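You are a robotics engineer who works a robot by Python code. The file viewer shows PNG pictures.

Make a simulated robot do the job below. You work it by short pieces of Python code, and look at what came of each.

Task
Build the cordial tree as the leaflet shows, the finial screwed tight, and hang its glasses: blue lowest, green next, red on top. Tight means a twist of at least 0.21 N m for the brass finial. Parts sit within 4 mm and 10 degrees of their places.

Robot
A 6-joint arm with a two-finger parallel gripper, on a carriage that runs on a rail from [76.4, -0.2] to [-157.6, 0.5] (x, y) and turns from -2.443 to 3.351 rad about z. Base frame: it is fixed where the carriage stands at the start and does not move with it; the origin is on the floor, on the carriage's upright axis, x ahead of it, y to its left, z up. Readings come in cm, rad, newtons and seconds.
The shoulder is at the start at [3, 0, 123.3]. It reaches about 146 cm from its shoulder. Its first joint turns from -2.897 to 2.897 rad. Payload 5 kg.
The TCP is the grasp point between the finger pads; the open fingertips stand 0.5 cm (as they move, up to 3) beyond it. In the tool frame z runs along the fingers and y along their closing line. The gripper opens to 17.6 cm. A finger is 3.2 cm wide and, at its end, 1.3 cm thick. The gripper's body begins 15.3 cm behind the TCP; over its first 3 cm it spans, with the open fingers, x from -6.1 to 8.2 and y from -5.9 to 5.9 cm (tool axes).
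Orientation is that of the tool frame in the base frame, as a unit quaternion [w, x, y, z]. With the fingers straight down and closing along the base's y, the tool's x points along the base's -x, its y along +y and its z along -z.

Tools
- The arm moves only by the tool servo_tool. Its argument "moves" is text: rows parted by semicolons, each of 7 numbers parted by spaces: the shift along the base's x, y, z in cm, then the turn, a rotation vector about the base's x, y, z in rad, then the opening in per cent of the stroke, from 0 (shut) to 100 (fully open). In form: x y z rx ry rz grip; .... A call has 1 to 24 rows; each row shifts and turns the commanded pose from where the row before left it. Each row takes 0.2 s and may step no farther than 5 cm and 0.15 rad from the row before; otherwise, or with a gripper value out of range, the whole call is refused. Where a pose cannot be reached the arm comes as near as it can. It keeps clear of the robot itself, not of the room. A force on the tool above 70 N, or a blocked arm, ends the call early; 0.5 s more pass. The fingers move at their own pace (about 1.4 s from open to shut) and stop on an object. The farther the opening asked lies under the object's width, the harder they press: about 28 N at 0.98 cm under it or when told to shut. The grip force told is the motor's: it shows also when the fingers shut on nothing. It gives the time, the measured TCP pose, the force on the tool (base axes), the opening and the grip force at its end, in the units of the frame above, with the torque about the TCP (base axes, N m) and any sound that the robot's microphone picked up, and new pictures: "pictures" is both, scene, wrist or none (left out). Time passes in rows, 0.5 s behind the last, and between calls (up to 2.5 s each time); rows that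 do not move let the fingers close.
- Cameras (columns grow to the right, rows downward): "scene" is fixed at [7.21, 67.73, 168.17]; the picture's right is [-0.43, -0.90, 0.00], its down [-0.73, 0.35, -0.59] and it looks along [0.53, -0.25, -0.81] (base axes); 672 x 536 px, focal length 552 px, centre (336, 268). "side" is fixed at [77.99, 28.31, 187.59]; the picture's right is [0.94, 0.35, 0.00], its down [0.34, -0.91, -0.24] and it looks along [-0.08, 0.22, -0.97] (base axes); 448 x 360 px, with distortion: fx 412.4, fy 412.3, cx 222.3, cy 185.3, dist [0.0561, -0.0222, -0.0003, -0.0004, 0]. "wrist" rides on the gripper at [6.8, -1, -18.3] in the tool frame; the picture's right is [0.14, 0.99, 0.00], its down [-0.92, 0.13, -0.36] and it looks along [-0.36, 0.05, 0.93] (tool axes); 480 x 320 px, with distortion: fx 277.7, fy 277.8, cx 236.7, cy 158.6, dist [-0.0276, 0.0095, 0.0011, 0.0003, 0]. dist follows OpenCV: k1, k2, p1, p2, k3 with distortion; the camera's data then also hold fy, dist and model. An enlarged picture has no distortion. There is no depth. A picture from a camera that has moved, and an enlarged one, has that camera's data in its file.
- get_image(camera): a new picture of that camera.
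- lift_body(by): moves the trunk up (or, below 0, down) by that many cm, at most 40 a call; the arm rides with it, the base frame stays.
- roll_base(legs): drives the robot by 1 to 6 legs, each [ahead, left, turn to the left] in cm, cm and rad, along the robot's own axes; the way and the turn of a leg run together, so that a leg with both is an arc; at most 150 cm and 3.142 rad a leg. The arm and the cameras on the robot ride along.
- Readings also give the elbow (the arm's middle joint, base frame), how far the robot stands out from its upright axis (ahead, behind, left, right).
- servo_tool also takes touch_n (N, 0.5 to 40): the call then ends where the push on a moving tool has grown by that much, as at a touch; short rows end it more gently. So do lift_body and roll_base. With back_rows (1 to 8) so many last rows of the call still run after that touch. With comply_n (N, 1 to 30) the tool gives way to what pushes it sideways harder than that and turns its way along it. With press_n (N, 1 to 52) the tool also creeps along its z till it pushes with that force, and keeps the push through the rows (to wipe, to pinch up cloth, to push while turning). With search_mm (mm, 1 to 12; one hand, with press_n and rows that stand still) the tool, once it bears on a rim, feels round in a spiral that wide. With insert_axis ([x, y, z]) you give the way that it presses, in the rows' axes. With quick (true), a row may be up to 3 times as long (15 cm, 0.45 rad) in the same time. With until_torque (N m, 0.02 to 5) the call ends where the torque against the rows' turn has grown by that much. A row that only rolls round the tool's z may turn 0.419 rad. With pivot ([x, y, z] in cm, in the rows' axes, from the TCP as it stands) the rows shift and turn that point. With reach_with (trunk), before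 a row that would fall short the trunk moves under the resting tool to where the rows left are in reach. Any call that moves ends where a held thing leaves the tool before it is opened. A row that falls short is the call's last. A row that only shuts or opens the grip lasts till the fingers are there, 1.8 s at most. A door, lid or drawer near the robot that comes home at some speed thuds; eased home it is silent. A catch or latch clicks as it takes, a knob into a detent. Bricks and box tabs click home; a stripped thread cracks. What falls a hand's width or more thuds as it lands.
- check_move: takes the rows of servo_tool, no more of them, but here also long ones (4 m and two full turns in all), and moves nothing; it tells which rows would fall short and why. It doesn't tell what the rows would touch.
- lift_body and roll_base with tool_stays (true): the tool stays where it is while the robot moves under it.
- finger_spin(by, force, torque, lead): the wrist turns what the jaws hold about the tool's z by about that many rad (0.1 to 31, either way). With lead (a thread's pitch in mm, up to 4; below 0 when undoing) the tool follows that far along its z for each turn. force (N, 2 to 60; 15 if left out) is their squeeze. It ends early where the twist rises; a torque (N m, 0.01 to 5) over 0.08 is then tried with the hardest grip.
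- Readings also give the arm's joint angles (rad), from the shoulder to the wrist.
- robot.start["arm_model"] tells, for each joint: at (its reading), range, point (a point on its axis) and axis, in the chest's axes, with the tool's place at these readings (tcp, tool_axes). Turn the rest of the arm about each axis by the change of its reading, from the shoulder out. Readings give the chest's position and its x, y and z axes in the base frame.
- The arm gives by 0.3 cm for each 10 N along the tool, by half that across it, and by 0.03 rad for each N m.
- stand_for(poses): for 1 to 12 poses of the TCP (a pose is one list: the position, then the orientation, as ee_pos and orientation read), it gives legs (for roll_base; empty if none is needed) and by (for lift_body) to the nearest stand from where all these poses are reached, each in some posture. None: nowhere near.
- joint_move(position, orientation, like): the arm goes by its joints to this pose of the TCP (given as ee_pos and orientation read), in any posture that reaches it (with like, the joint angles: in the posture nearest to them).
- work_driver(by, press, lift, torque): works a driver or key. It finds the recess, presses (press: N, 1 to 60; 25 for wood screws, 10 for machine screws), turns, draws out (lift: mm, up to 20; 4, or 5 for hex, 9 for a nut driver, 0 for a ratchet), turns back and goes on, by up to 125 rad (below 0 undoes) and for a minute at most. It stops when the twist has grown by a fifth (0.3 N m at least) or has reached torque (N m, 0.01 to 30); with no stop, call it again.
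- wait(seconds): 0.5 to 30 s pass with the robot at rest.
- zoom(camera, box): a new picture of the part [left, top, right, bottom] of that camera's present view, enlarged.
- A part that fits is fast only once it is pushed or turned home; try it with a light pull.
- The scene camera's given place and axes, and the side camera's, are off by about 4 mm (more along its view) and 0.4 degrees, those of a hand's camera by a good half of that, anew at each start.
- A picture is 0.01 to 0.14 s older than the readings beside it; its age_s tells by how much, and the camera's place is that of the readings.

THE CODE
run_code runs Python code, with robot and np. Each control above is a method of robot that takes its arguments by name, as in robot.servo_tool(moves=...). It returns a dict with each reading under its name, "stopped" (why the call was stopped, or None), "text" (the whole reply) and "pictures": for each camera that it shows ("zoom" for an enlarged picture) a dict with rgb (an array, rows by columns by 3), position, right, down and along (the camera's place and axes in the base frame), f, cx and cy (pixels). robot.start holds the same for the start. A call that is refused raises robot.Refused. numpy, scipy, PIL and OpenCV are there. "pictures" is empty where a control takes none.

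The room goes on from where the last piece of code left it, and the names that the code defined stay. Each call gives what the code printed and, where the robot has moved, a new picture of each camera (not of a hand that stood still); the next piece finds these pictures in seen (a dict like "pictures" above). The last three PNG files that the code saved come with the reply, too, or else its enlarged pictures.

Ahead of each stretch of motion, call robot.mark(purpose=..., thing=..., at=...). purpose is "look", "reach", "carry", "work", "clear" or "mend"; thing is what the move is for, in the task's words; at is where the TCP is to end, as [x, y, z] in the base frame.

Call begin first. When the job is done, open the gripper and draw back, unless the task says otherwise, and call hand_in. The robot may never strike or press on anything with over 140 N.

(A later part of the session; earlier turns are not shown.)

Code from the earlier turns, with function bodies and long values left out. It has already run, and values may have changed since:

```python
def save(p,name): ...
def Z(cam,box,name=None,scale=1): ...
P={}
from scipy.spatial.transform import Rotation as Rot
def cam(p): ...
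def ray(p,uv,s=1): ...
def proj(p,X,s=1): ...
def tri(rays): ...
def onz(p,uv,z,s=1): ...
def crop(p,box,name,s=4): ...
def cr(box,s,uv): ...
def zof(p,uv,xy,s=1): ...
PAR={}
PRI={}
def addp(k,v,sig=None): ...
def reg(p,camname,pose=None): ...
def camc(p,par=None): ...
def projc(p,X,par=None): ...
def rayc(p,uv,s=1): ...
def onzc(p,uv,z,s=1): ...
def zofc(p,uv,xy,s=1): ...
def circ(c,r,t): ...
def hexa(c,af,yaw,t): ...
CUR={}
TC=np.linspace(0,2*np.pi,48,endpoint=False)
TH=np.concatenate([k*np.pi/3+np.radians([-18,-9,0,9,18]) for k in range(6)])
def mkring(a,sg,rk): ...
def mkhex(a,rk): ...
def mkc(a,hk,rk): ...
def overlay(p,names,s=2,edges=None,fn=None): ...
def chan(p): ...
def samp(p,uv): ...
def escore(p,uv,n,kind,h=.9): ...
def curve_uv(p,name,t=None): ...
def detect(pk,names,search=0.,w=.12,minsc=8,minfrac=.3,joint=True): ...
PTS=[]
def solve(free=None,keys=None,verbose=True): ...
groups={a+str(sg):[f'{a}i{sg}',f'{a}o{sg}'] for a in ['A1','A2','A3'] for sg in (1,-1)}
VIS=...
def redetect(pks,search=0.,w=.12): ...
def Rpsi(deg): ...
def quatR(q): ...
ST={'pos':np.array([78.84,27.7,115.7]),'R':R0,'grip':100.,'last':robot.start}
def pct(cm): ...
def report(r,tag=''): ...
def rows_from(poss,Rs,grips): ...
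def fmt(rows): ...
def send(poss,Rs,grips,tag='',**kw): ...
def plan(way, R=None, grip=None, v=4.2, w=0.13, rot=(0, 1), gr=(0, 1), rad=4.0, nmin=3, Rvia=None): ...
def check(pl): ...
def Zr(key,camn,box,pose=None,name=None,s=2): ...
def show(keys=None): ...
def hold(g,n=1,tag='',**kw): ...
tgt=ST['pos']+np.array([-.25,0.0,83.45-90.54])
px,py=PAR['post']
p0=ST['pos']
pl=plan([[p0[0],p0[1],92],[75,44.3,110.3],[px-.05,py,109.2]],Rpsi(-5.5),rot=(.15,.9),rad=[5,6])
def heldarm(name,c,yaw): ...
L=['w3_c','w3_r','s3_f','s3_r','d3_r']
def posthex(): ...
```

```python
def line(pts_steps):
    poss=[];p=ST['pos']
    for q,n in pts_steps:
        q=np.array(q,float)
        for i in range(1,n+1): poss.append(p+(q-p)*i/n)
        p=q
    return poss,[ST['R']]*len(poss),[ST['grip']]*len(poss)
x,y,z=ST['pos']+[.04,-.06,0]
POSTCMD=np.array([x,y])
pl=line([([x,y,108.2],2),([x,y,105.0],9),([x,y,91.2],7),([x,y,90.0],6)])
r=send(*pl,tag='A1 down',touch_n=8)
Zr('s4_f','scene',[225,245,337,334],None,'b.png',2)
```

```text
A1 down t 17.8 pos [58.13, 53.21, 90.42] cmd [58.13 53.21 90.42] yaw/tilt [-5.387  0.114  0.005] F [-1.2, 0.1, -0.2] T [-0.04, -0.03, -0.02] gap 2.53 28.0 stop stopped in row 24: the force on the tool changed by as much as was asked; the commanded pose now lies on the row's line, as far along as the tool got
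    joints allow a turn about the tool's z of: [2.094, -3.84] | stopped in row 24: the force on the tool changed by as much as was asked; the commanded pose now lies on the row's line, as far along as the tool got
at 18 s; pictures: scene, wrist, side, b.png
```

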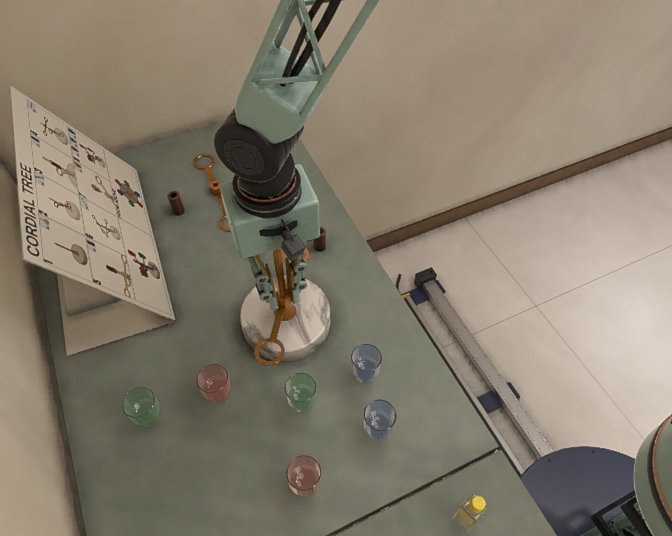

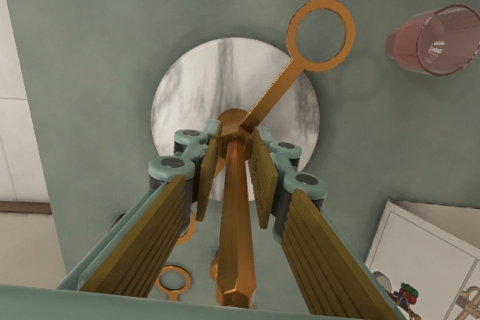

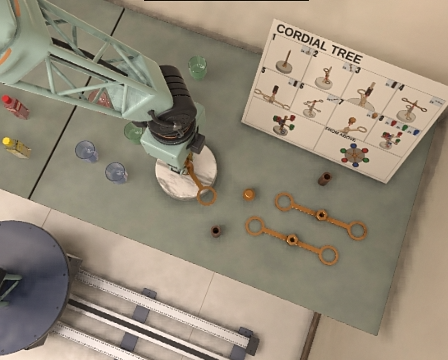

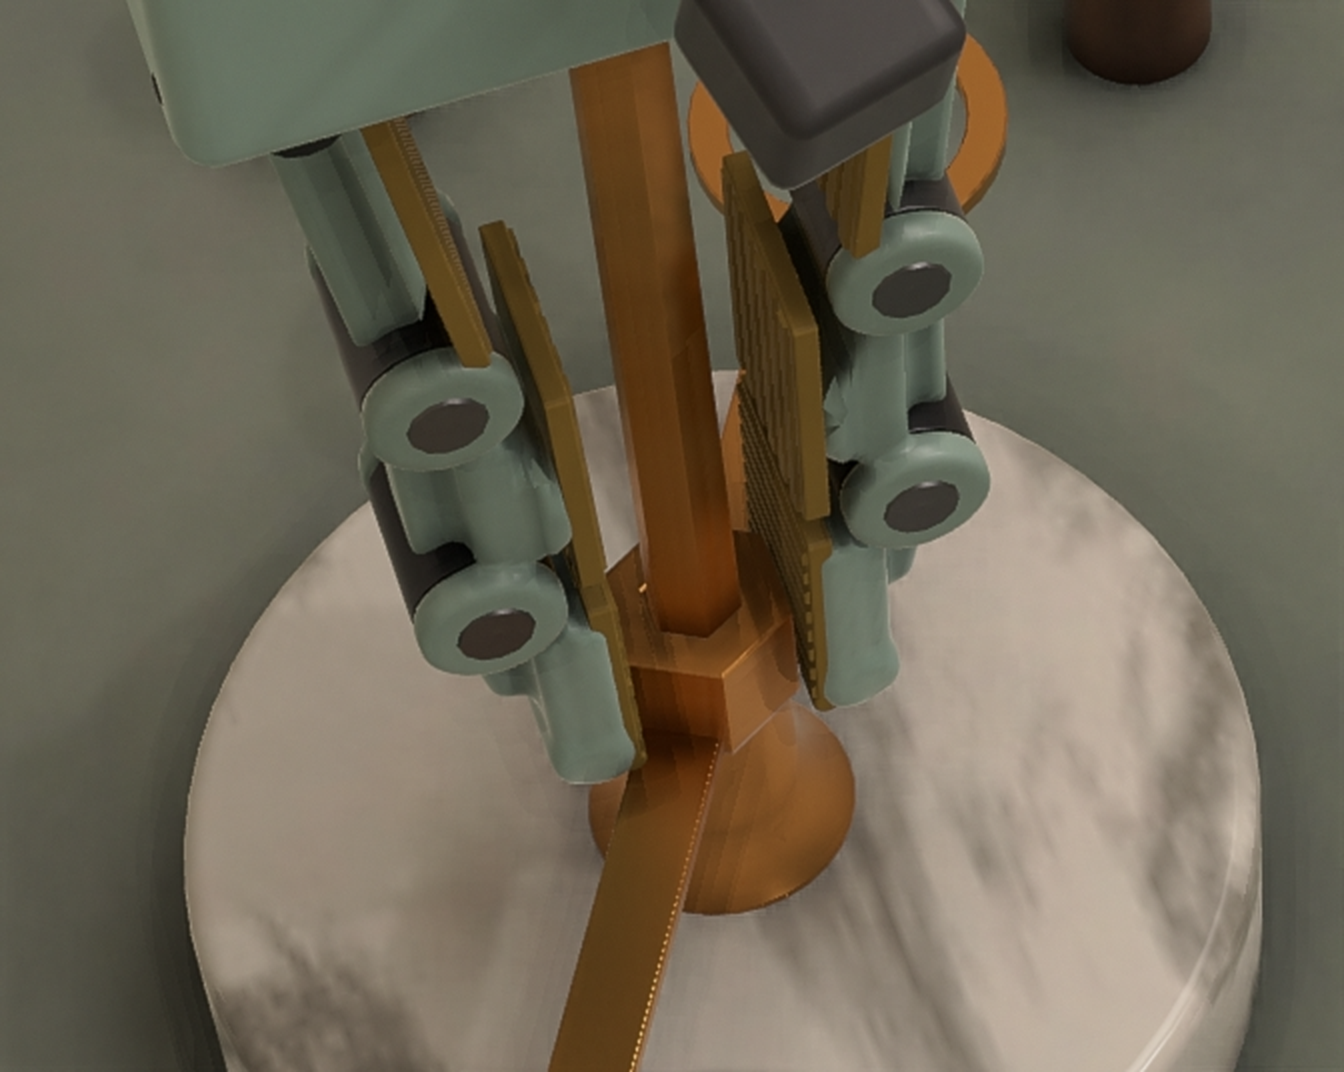

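```python
ST['pos'][:2]=POSTCMD
show(['A1','A2','A3','S1','S2','F'])
OFF=np.array([-.08,.04])
s=PAR['S1']+OFF
robot.mark(purpose='clear',thing='first arm',at=[64,52.7,94.5])
r=hold(pct(4.6),tag='open')
x,y,z=ST['pos']
pl=plan([[x,y,94],[x+7,y-.65,94.5],[s[0],s[1],93.5],[s[0],s[1],85.0]],v=3.4,rad=[2,3,4])
check(pl); print(np.array(pl[0]))
robot.mark(purpose='reach',thing='first spacer',at=[s[0],s[1],85.0])
r=send(*pl,tag='at S1')
r=hold(0,tag='grip S1')
Zr('w5_c','wrist',[170,105,305,195],'w5','a.png',2.5)
Zr('s5_f','scene',[225,280,337,369],None,'b.png',2)
```

```text
A1 [89.588 36.448 -0.052] [0.106 0.106 0.002]
A2 [90.072 45.498 -0.02 ] [0.1   0.1   0.002]
A3 [95.13  54.221 -0.028] [0.099 0.098 0.002]
S1 [71.228 40.442] [0.102 0.103]
S2 [92.923 63.388] [0.095 0.094]
F [75.783 52.407] [0.095 0.096]
open t 18.4 pos [58.13, 53.21, 90.42] cmd [57.967 53.248 90.42 ] yaw/tilt [-5.387  0.005 -0.114] F [-0.7, -0.3, 0.2] T [0.02, 0.01, 0.01] gap 4.55 0.1 stop None
    mean force: [-0.17, 0.15, -0.05] | joints allow a turn about the tool's z of: [2.094, -3.84]
12 every row is in reach
[[57.967 53.248 90.996]
 [58.039 53.242 92.685]
 [60.148 53.046 94.156]
 [63.449 52.559 94.369]
 [66.005 50.489 94.323]
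 [67.555 47.525 94.081]
 [69.075 44.546 93.835]
 [70.516 41.721 92.924]
 [71.14  40.498 89.981]
 [71.148 40.482 87.203]
 [71.148 40.482 85.542]
 [71.148 40.482 85.   ]]
at S1 t 21.1 pos [71.25, 40.41, 84.99] cmd [71.148 40.482 85.   ] yaw/tilt [-5.273  0.234 -0.104] F [1.0, -0.6, 0.1] T [0.02, 0.0, -0.01] gap 4.55 0.0 stop None
    joints allow a turn about the tool's z of: [2.269, -3.665]
grip S1 t 22.1 pos [71.28, 40.51, 85.03] cmd [71.148 40.482 85.   ] yaw/tilt [-5.273  0.12  -0.109] F [0.2, 0.7, -0.2] T [0.01, -0.02, -0.02] gap 2.44 27.6 stop None
    mean force: [-0.01, 0.05, 0.22] | joints allow a turn about the tool's z of: [2.269, -3.665]
at 22 s; pictures: scene, wrist, side, a.png, b.png
```

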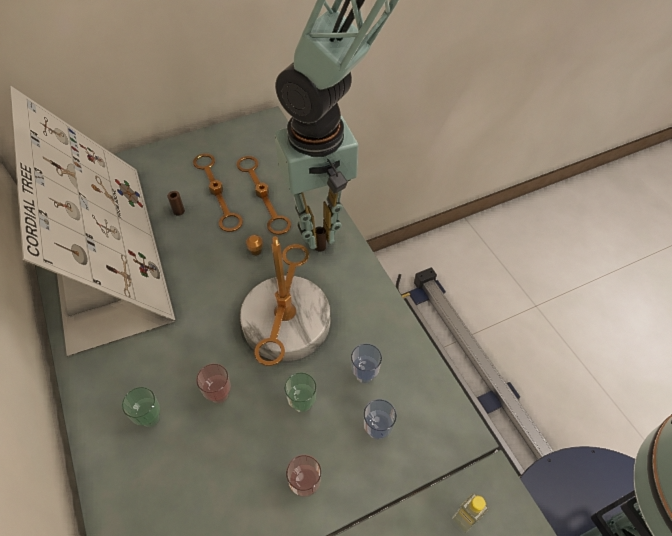

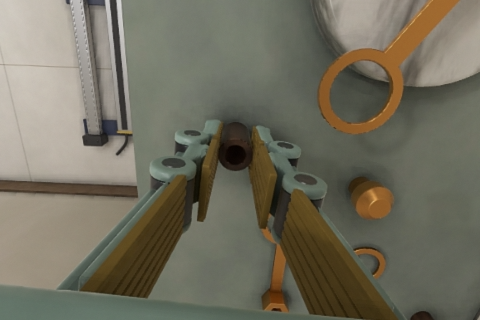

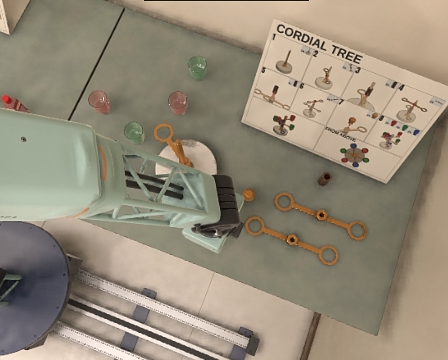

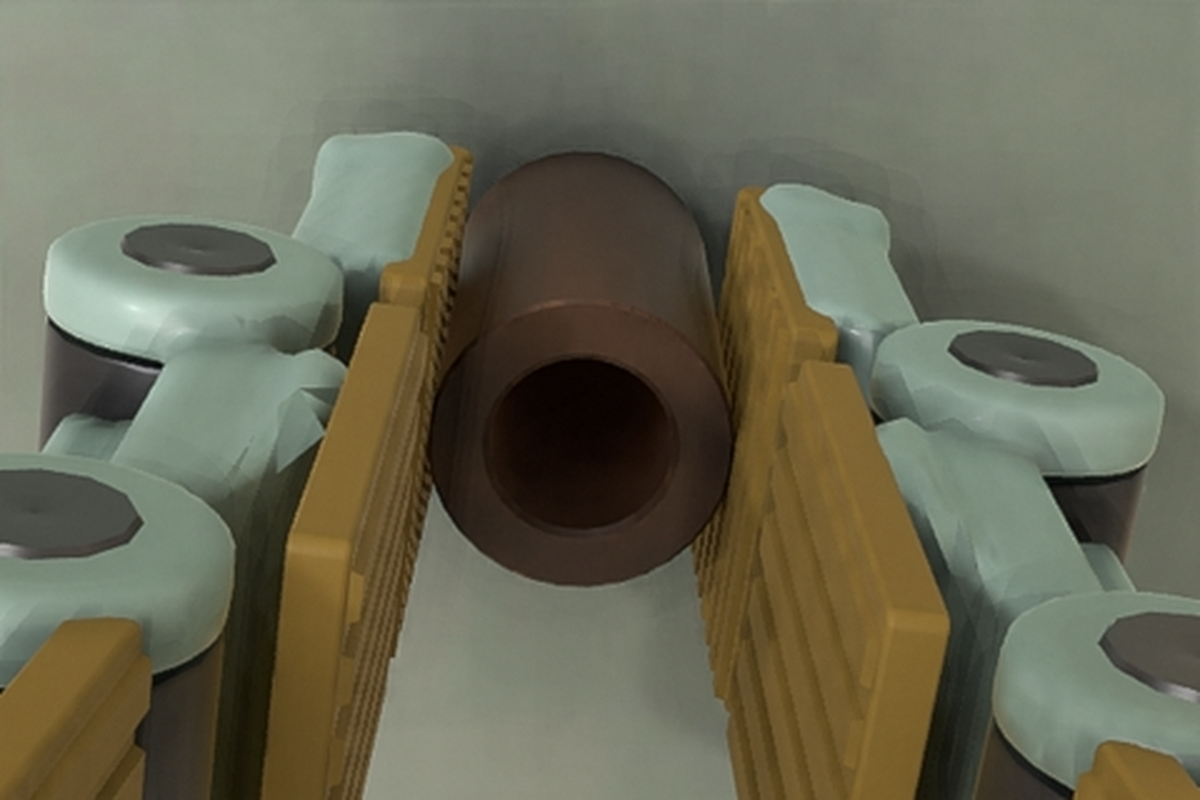

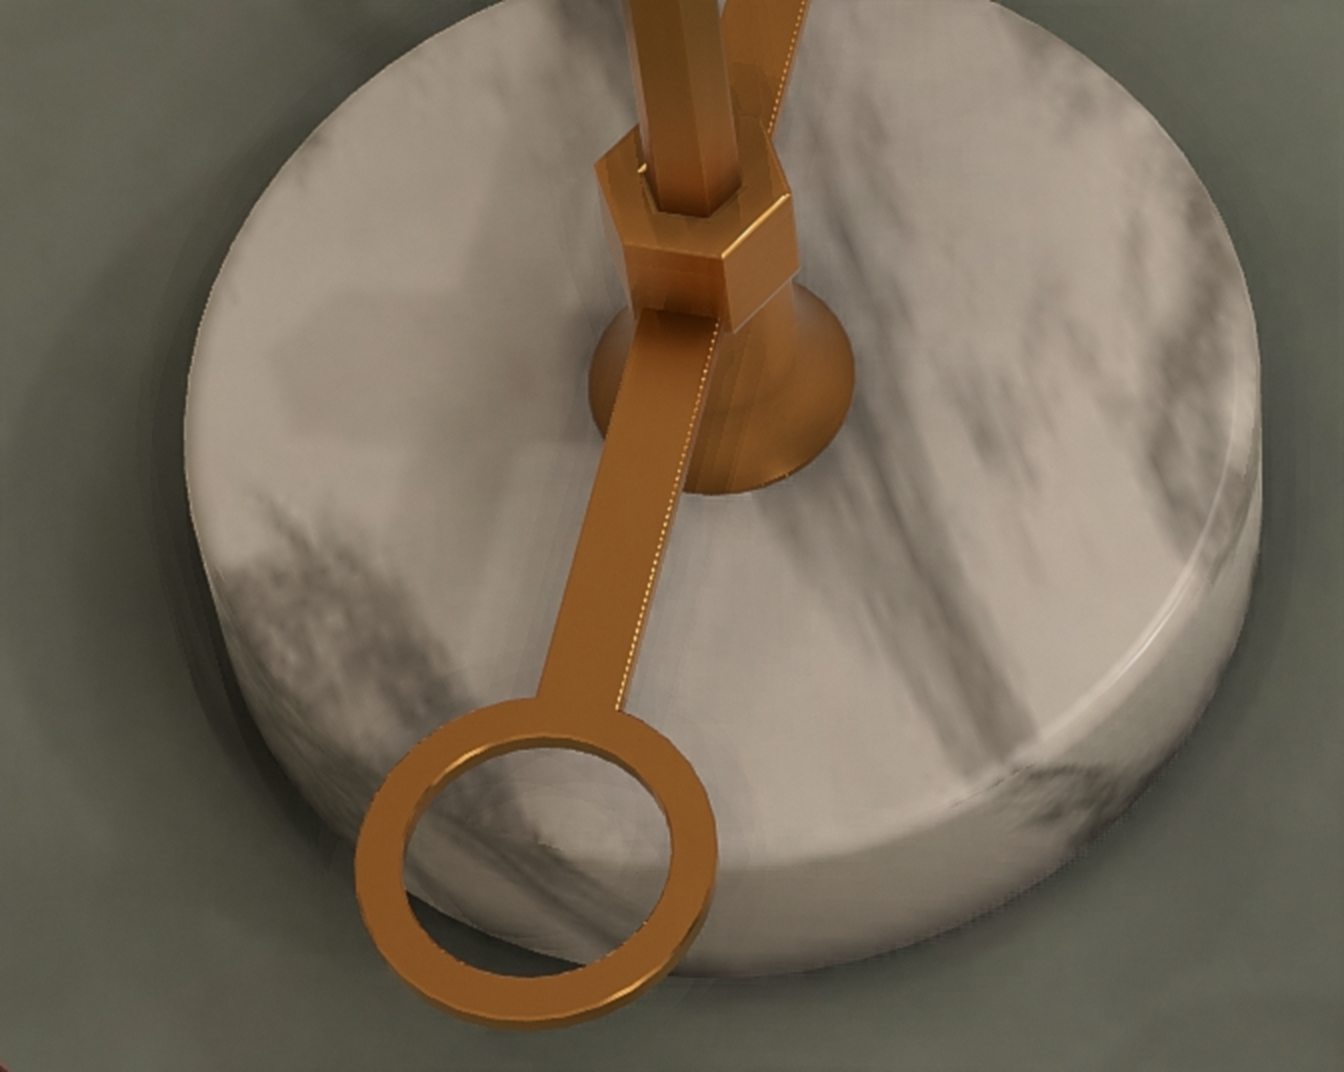

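```python
CIT=np.array([[0.138,0.99,-0.001],[-0.923,0.129,-0.362],[-0.359,0.051,0.932]]); U,_,V=np.linalg.svd(CIT); CIT=U@V
COFF=np.array([6.8,-.95,-18.35])
def toolpose(pk):
    p=P[pk]; o,R=cam(p); D=Rot.from_rotvec(PAR['pr_'+p['pose']]).as_matrix(); o=o+PAR['pp_'+p['pose']]; R=R@D.T
    Rt=R.T@CIT; return o-Rt@COFF,Rt
def intool(pk,X):
    t,Rt=toolpose(pk); return (np.array(X)-t)@Rt
print('hub1 in tool',intool('w3_c',PAR['H1'][:3]),toolpose('w3_c')[0])
def heldsp(name,c):
    addp(name,c)
    CUR[name+'i']=(lambda q,t:circ(q[name],q['sri'][0],t),TC,'in'); CUR[name+'o']=(lambda q,t:circ(q[name],q['sro'][0],t),TC,'any')
    groups[name]=[name+'i',name+'o']
heldsp('HS1',[*PAR['S1'],PAR['zt'][0]+PAR['sh'][0]]); PRI['HS1']=(PAR['HS1'].copy(),np.array([1,1,.03]))
Zr('w5_r','wrist',[305,35,465,142],'w5'); Zr('w5_f','wrist',[320,165,440,285],'w5'); Zr('s5_r','scene',[255,205,367,294])
heldarm('B1',[*PAR['post'],PAR['zcol'][0]],np.radians(-35.4))
VIS.update({'w5_c':['HS1'],'w5_r':['B11'],'w5_f':['F'],'s5_f':['B1-1'],'s5_r':['B11']})
L=['w5_c','w5_r','w5_f','s5_f','s5_r']
redetect(L,.4,.1); sd=solve(); redetect(L,0,.06); sd=solve()
show(['zt','post','zcol','B1','B1t','HS1','S1','pp_w5','pr_w5'])
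print('spacer in tool',intool('w5_c',PAR['HS1']),toolpose('w5_c')[0])
print('hub1 in tool',intool('w3_c',PAR['H1'][:3]),toolpose('w3_c')[0])
overlay(P['w5_c'],groups['HS1'],2.5,fn='a.png')
```

```text
hub1 in tool [ 0.058 -0.051  3.274] [ 58.051  53.317 109.171]
w5_c HS1 [-0.035  0.026]; w5_r B11 [0.08 0.04]; w5_f F [0.003 0.066]; s5_f B1-1 [0.006 0.006]; s5_r B11 [-0.033  0.028]; rms 0.5189503564783741 5837
rms 0.5137326282691235 5835
zt [80.084] [0.111]
post [58.045 53.198] [0.091 0.093]
zcol [87.124] [0.108]
B1 [58.047 53.221 87.116 -0.615] [0.093 0.092 0.109 0.002]
B1t [ 0.002 -0.   ] [0.005 0.003]
HS1 [71.242 40.365 85.034] [0.101 0.098 0.03 ]
S1 [71.245 40.436] [0.093 0.095]
pp_w5 [-0.013 -0.012 -0.01 ] [0.036 0.035 0.038]
pr_w5 [-0.017  0.024  0.008] [0.001 0.001 0.001]
spacer in tool [-0.032 -0.079  0.085] [71.217 40.447 85.118]
hub1 in tool [ 0.048 -0.065  3.305] [ 58.059  53.324 109.174]
at 22 s; pictures: a.png
```

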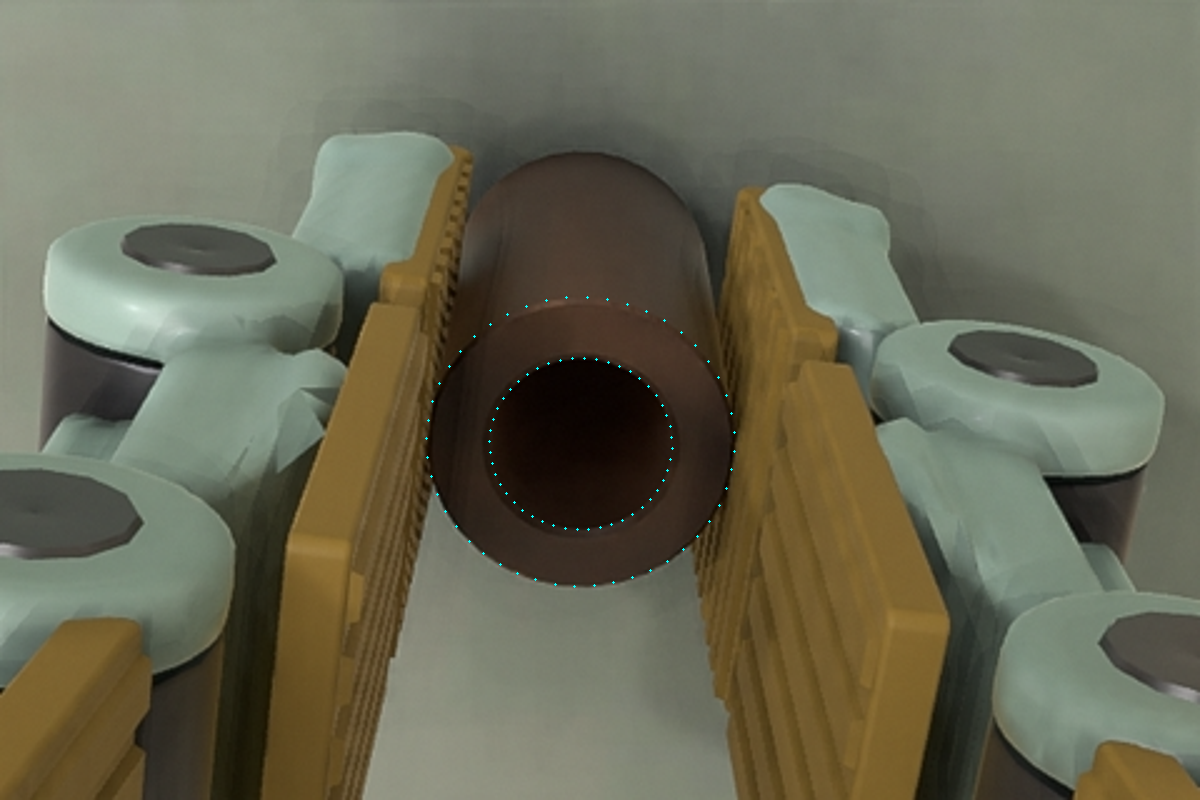

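```python
robot.mark(purpose='carry',thing='first spacer',at=[57.9,53.26,94.0])
x,y,z=ST['pos']
pl=plan([[x,y,94],[64,47.4,112],[57.89,53.26,110.4]],rad=[6,4.5])
r=send(*pl,tag='S1 over post')
Zr('w6_c','wrist',[175,75,310,180],'w6','a.png',2.5)
Zr('s6_f','scene',[220,180,332,269],None,'b.png',2)
Zr('d6_f','side',[145,110,219.6,169.6],None,'c.png',2.5)
```

```text
S1 over post t 24.1 pos [67.17, 44.26, 104.24] cmd [ 67.17  44.26 104.24] yaw/tilt [-5.273 -0.234  0.104] F [-1.1, -0.2, 1.3] T [0.03, -0.15, 0.0] gap 0.0 20.2 stop stopped in row 8: the held thing left the tool; the commanded pose is now the measured one
    joints allow a turn about the tool's z of: [2.269, -3.665] | stopped in row 8: the held thing left the tool; the commanded pose is now the measured one
at 24 s; pictures: scene, wrist, side, a.png, b.png, c.png
```

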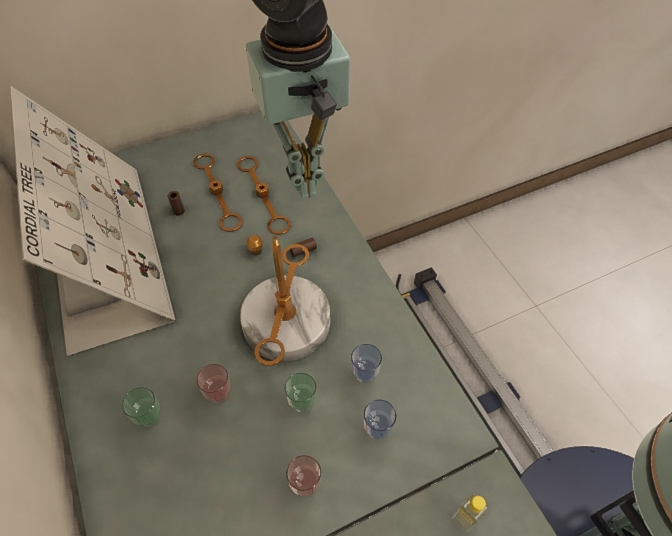

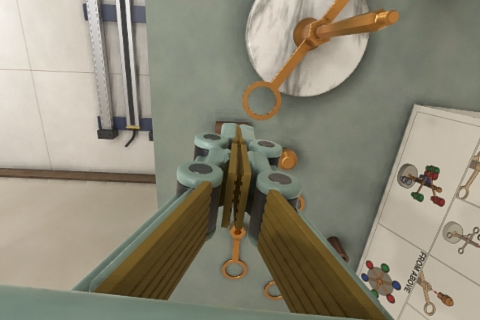

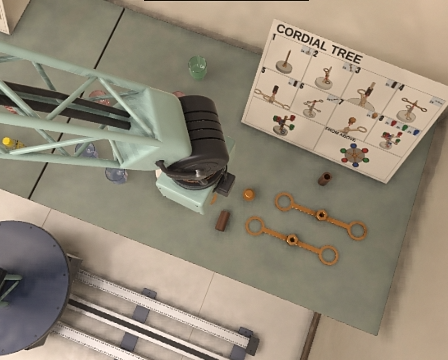

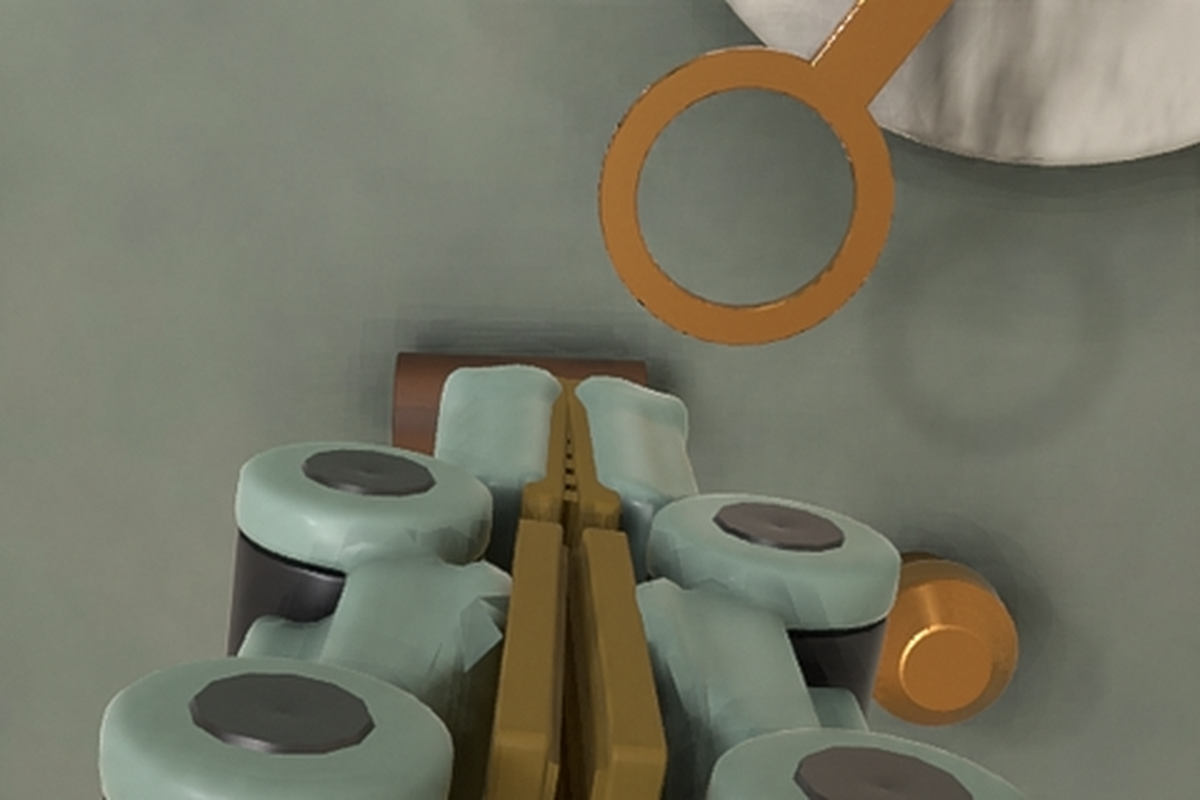

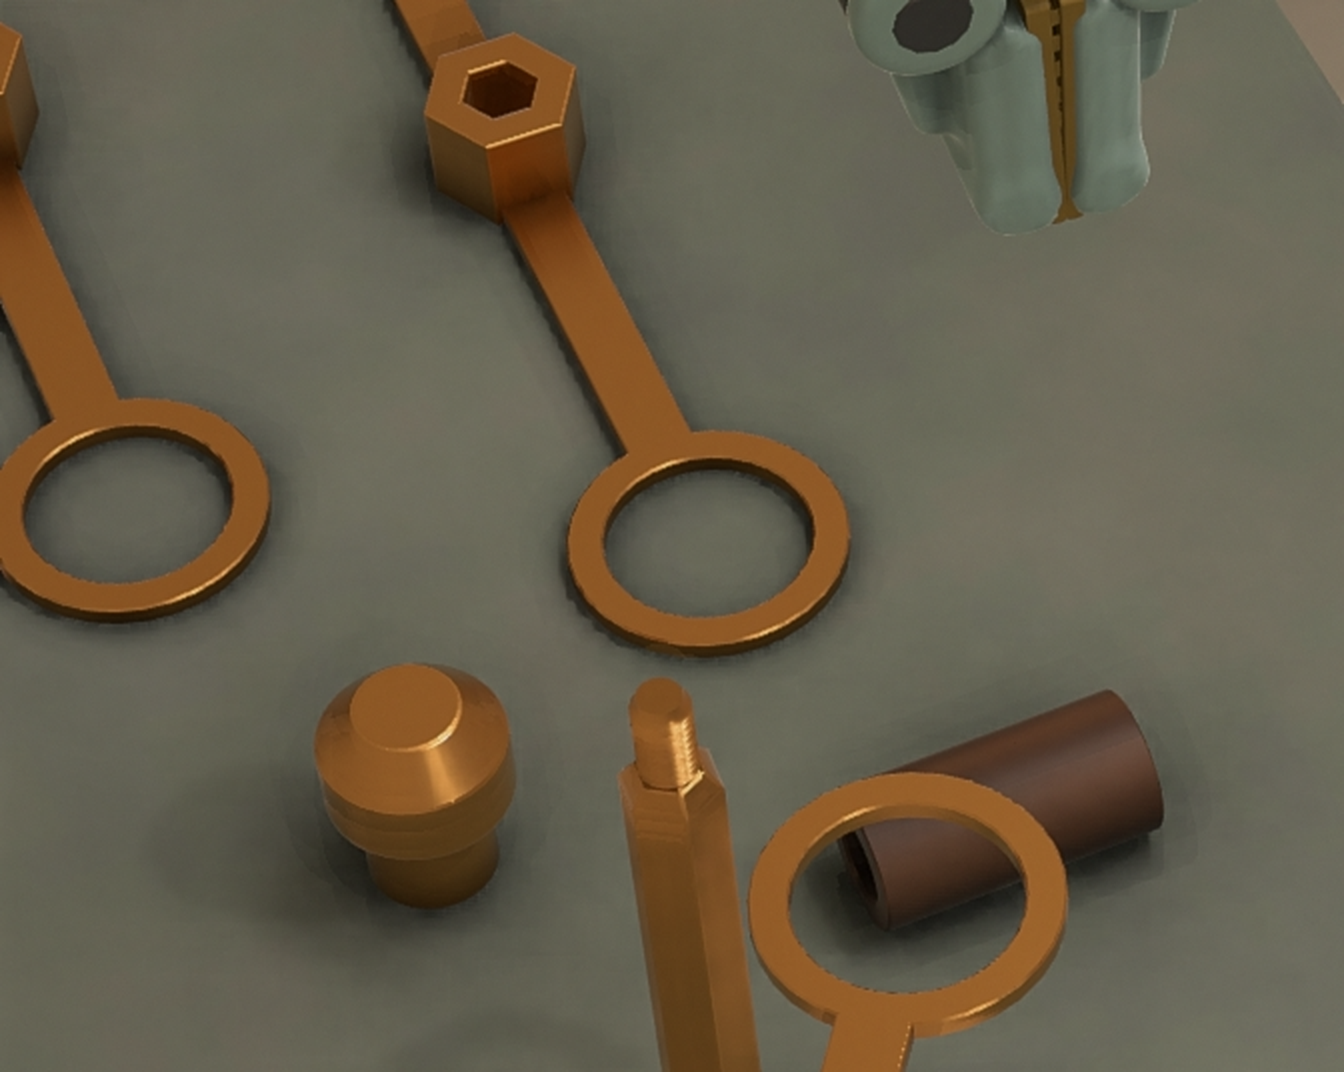

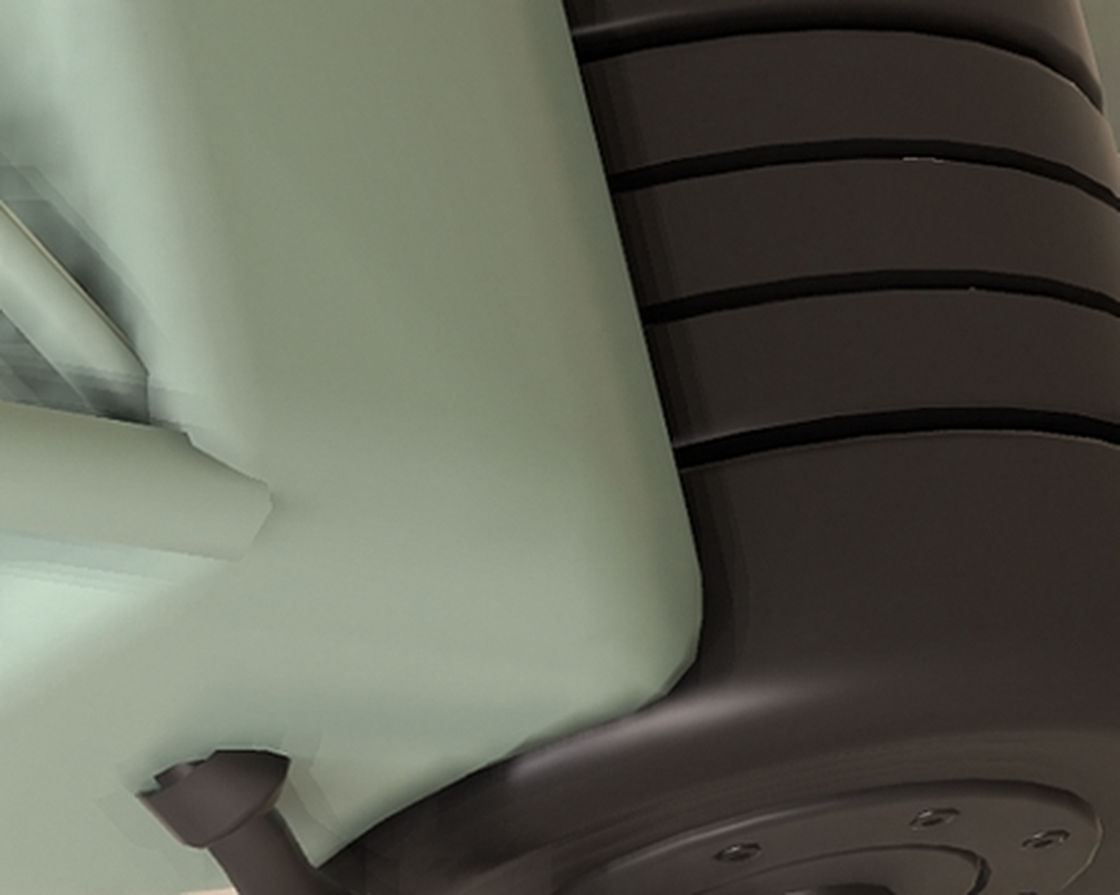

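```python
print(ST['last']['text'])
Zr('d6_s','side',[190,190,264.6,249.6],None,'a.png',2.5)
Zr('s6_s','scene',[245,205,357,294],None,'b.png',2)
Zr('w6_p','wrist',[290,0,410,80],'w6','c.png',2.5)
r=robot.get_image(camera='scene'); print(r['text'])
```

```text
clock: 24.1
ee_pos: [67.17, 44.26, 104.24]
orientation: [0.002, 0.046, 0.999, 0.001]
force: [-1.1, -0.2, 1.3]
ft_torque: [0.03, -0.15, 0.0]
finger_gap: 0.0
finger_force: 20.2
joint angles: [-0.606, 0.682, 0.0, 1.768, -0.003, 0.686, 0.7]
elbow: [39.88, 25.31, 170.84]
joints allow a turn about the tool's z of: [2.269, -3.665]
trunk travel left (down, up): [-20.0, 15.0]
robot x, y, heading: [-0.25, 0.19, 0.0]
stands out: [99.4, 180.7, 51.2, 24.7]
chest position: [-0.1, 0.06, 123.25]
chest axes: [[1.0, -0.0005, 0.0012], [0.0005, 1.0, 0.0002], [-0.0012, -0.0002, 1.0]]
stopped in row 8: the held thing left the tool; the commanded pose is now the measured one
taken
at 24 s; pictures: a.png, b.png, c.png
```

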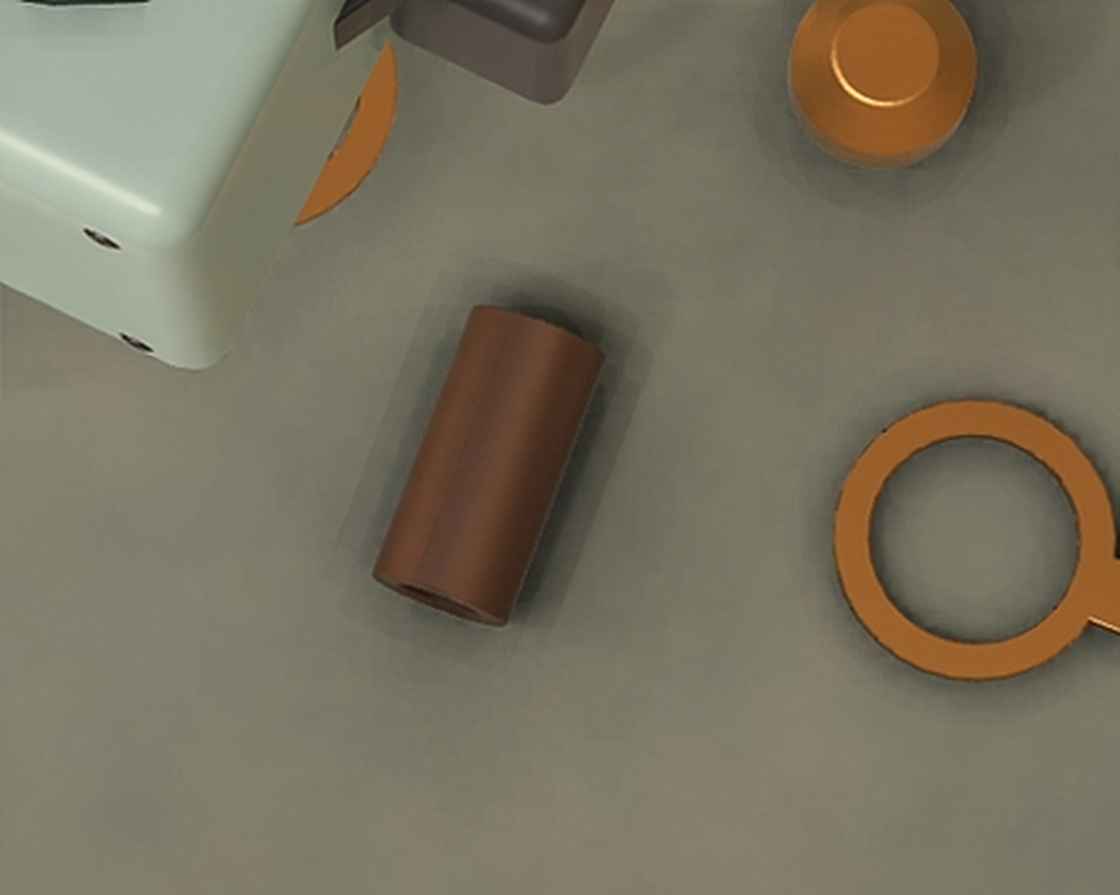

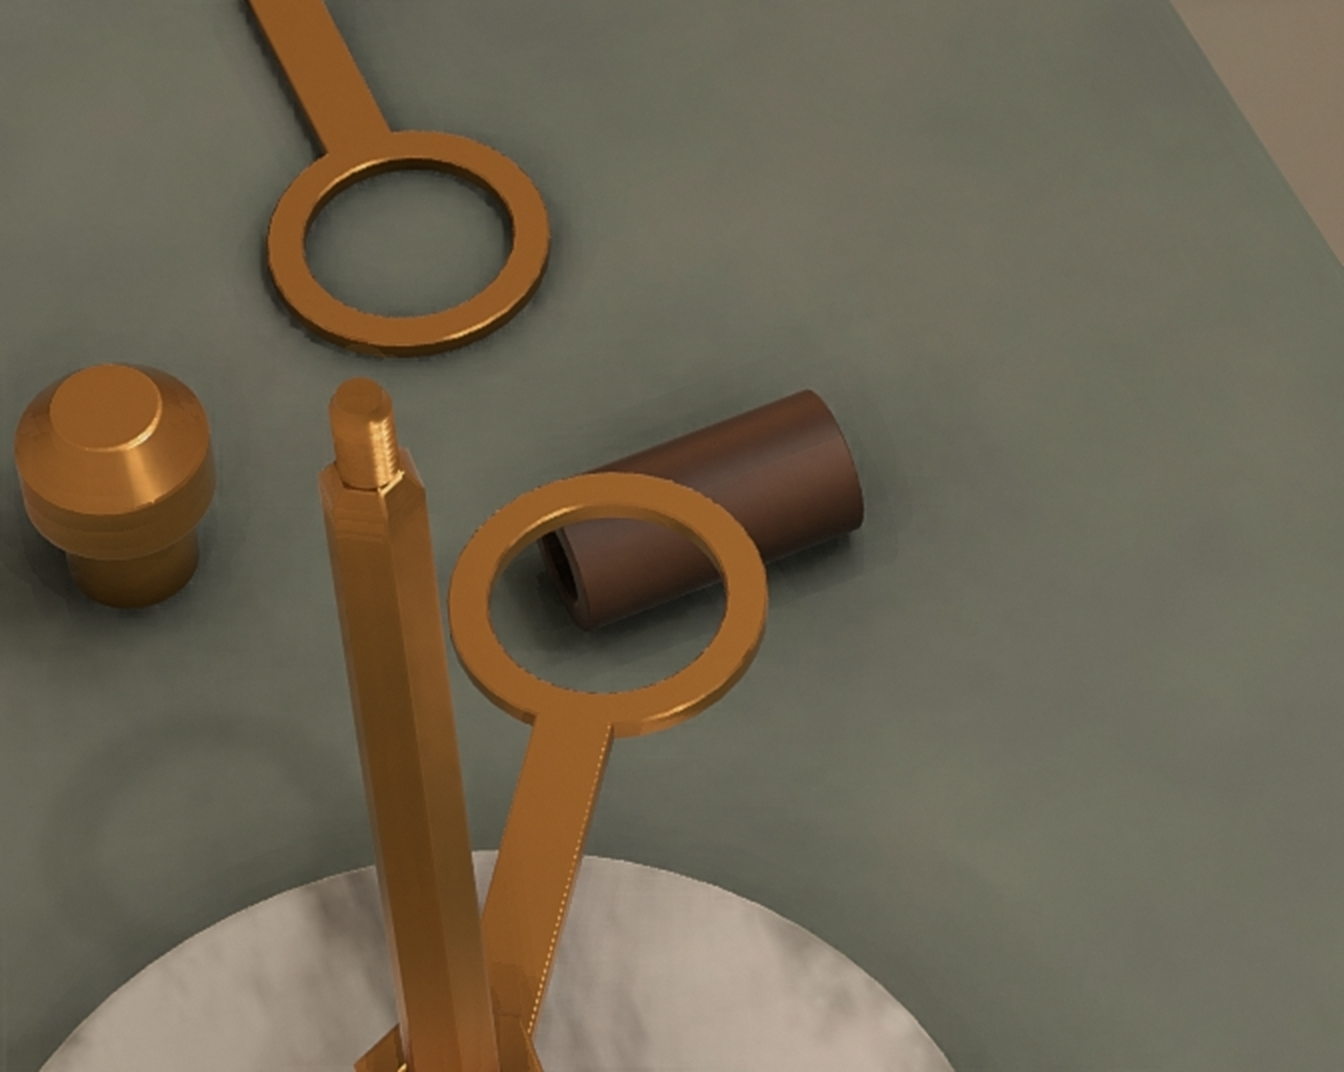

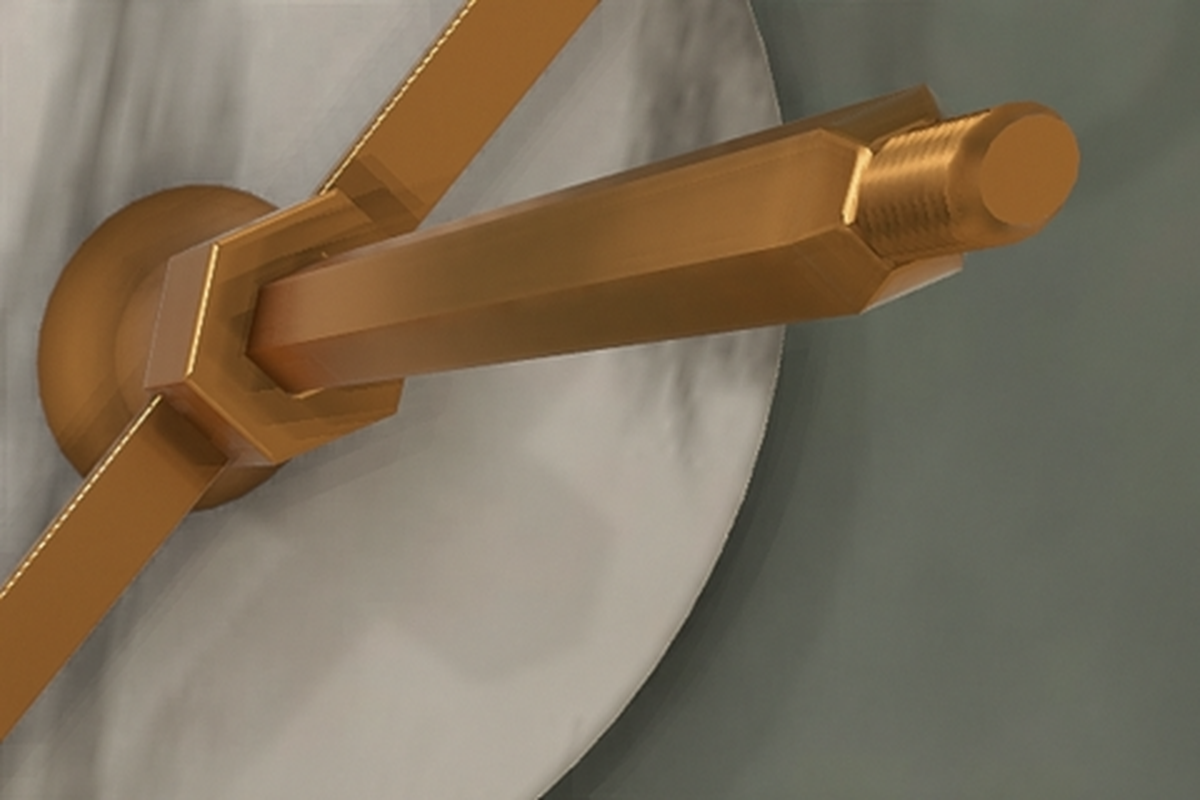

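```python
Zr('s6_r','scene',[225,280,337,369]); Zr('w6_b','wrist',[180,220,300,305],'w6')
heldarm('B2',PAR['B1'][:3],PAR['B1'][3]-.02)
VIS.update({'s6_s':['B21'],'s6_r':['B2-1'],'w6_c':['B21','F'],'w6_b':['A21']})
L=['s6_s','s6_r','w6_c','w6_b']
redetect(L,.5,.1); 
PTS.append(('w6_p',lambda q:np.r_[q['post'],q['ztip']],np.array(cr((0,0),2.5,(1030,169))),1.))
sd=solve(); redetect(L,0,.06); sd=solve()
show(['zt','post','ztip','zcol','B1','B1t','B2','B2t','pp_w6','pr_w6'])
print(np.degrees([PAR['B1'][3],PAR['B2'][3]]))
z=PAR['zt'][0]+1.25
c=np.array([onzc(P['d6_s'],uv,z,2.5) for uv in [(473,306),(605,352),(508,625),(373,574)]]); print(c,c.mean(0))
d=(c[0]+c[1])/2-(c[2]+c[3])/2; print(np.linalg.norm(d),np.degrees(np.arctan2(d[1],d[0])))
c2=np.array([onzc(P['w6_c'],uv,z,2.5) for uv in [(398,352),(646,361)]]); print(c2)
def cyl(c,ax,L=5,r=1.25):
    ax=np.array(ax,float); ax/=np.linalg.norm(ax); u=np.cross(ax,[0.3,0.1,1] if abs(ax[2])<.9 else [1,0,0]); u/=np.linalg.norm(u); v=np.cross(ax,u)
    t=np.linspace(0,2*np.pi,36)[:,None]; ring=r*(np.cos(t)*u+np.sin(t)*v)
    return np.vstack([c+ax*L/2+ring,c-ax*L/2+ring])
SPC=c.mean(0); SPA=d/np.linalg.norm(d)
overlay(P['s6_s'],[cyl(SPC,SPA),'Pcol','Pfoot'],2,fn='a.png'); overlay(P['d6_s'],[cyl(SPC,SPA)],2.5,fn='b.png'); overlay(P['w6_p'],['Pfoot',circ([*PAR['post'],PAR['ztip'][0]],.3,TC)]+groups['B2h'],2.5,fn='c.png')
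```

```text
s6_s B21 [-0.164 -0.042]; s6_r B2-1 [0.203 0.014]; w6_c B21 [0.125 0.041]; w6_c F [-0.003 -0.003]; w6_b A21 [0.022 0.179]; rms 0.5227818357721309 6267
rms 0.523623961657722 6269
zt [80.091] [0.111]
post [58.009 53.264] [0.088 0.09 ]
ztip [104.413] [0.106]
zcol [87.149] [0.108]
B1 [58.029 53.282 87.113 -0.615] [0.091 0.09  0.109 0.002]
B1t [ 0.002 -0.001] [0.005 0.003]
B2 [58.008 53.281 87.146 -0.616] [0.09  0.09  0.114 0.002]
B2t [ 0.001 -0.   ] [0.005 0.004]
pp_w6 [ 0.105 -0.006 -0.12 ] [0.032 0.037 0.037]
pr_w6 [ 0.032  0.102 -0.008] [0.001 0.001 0.001]
[-35.245 -35.277]
[[70.571 46.362 81.341]
 [72.993 46.414 81.341]
 [73.092 41.393 81.341]
 [70.617 41.395 81.341]] [71.818 43.891 81.341]
4.994653888798061 90.8300983948327
[[70.501 41.4   81.341]
 [70.478 46.363 81.341]]
at 24 s; pictures: a.png, b.png, c.png
```

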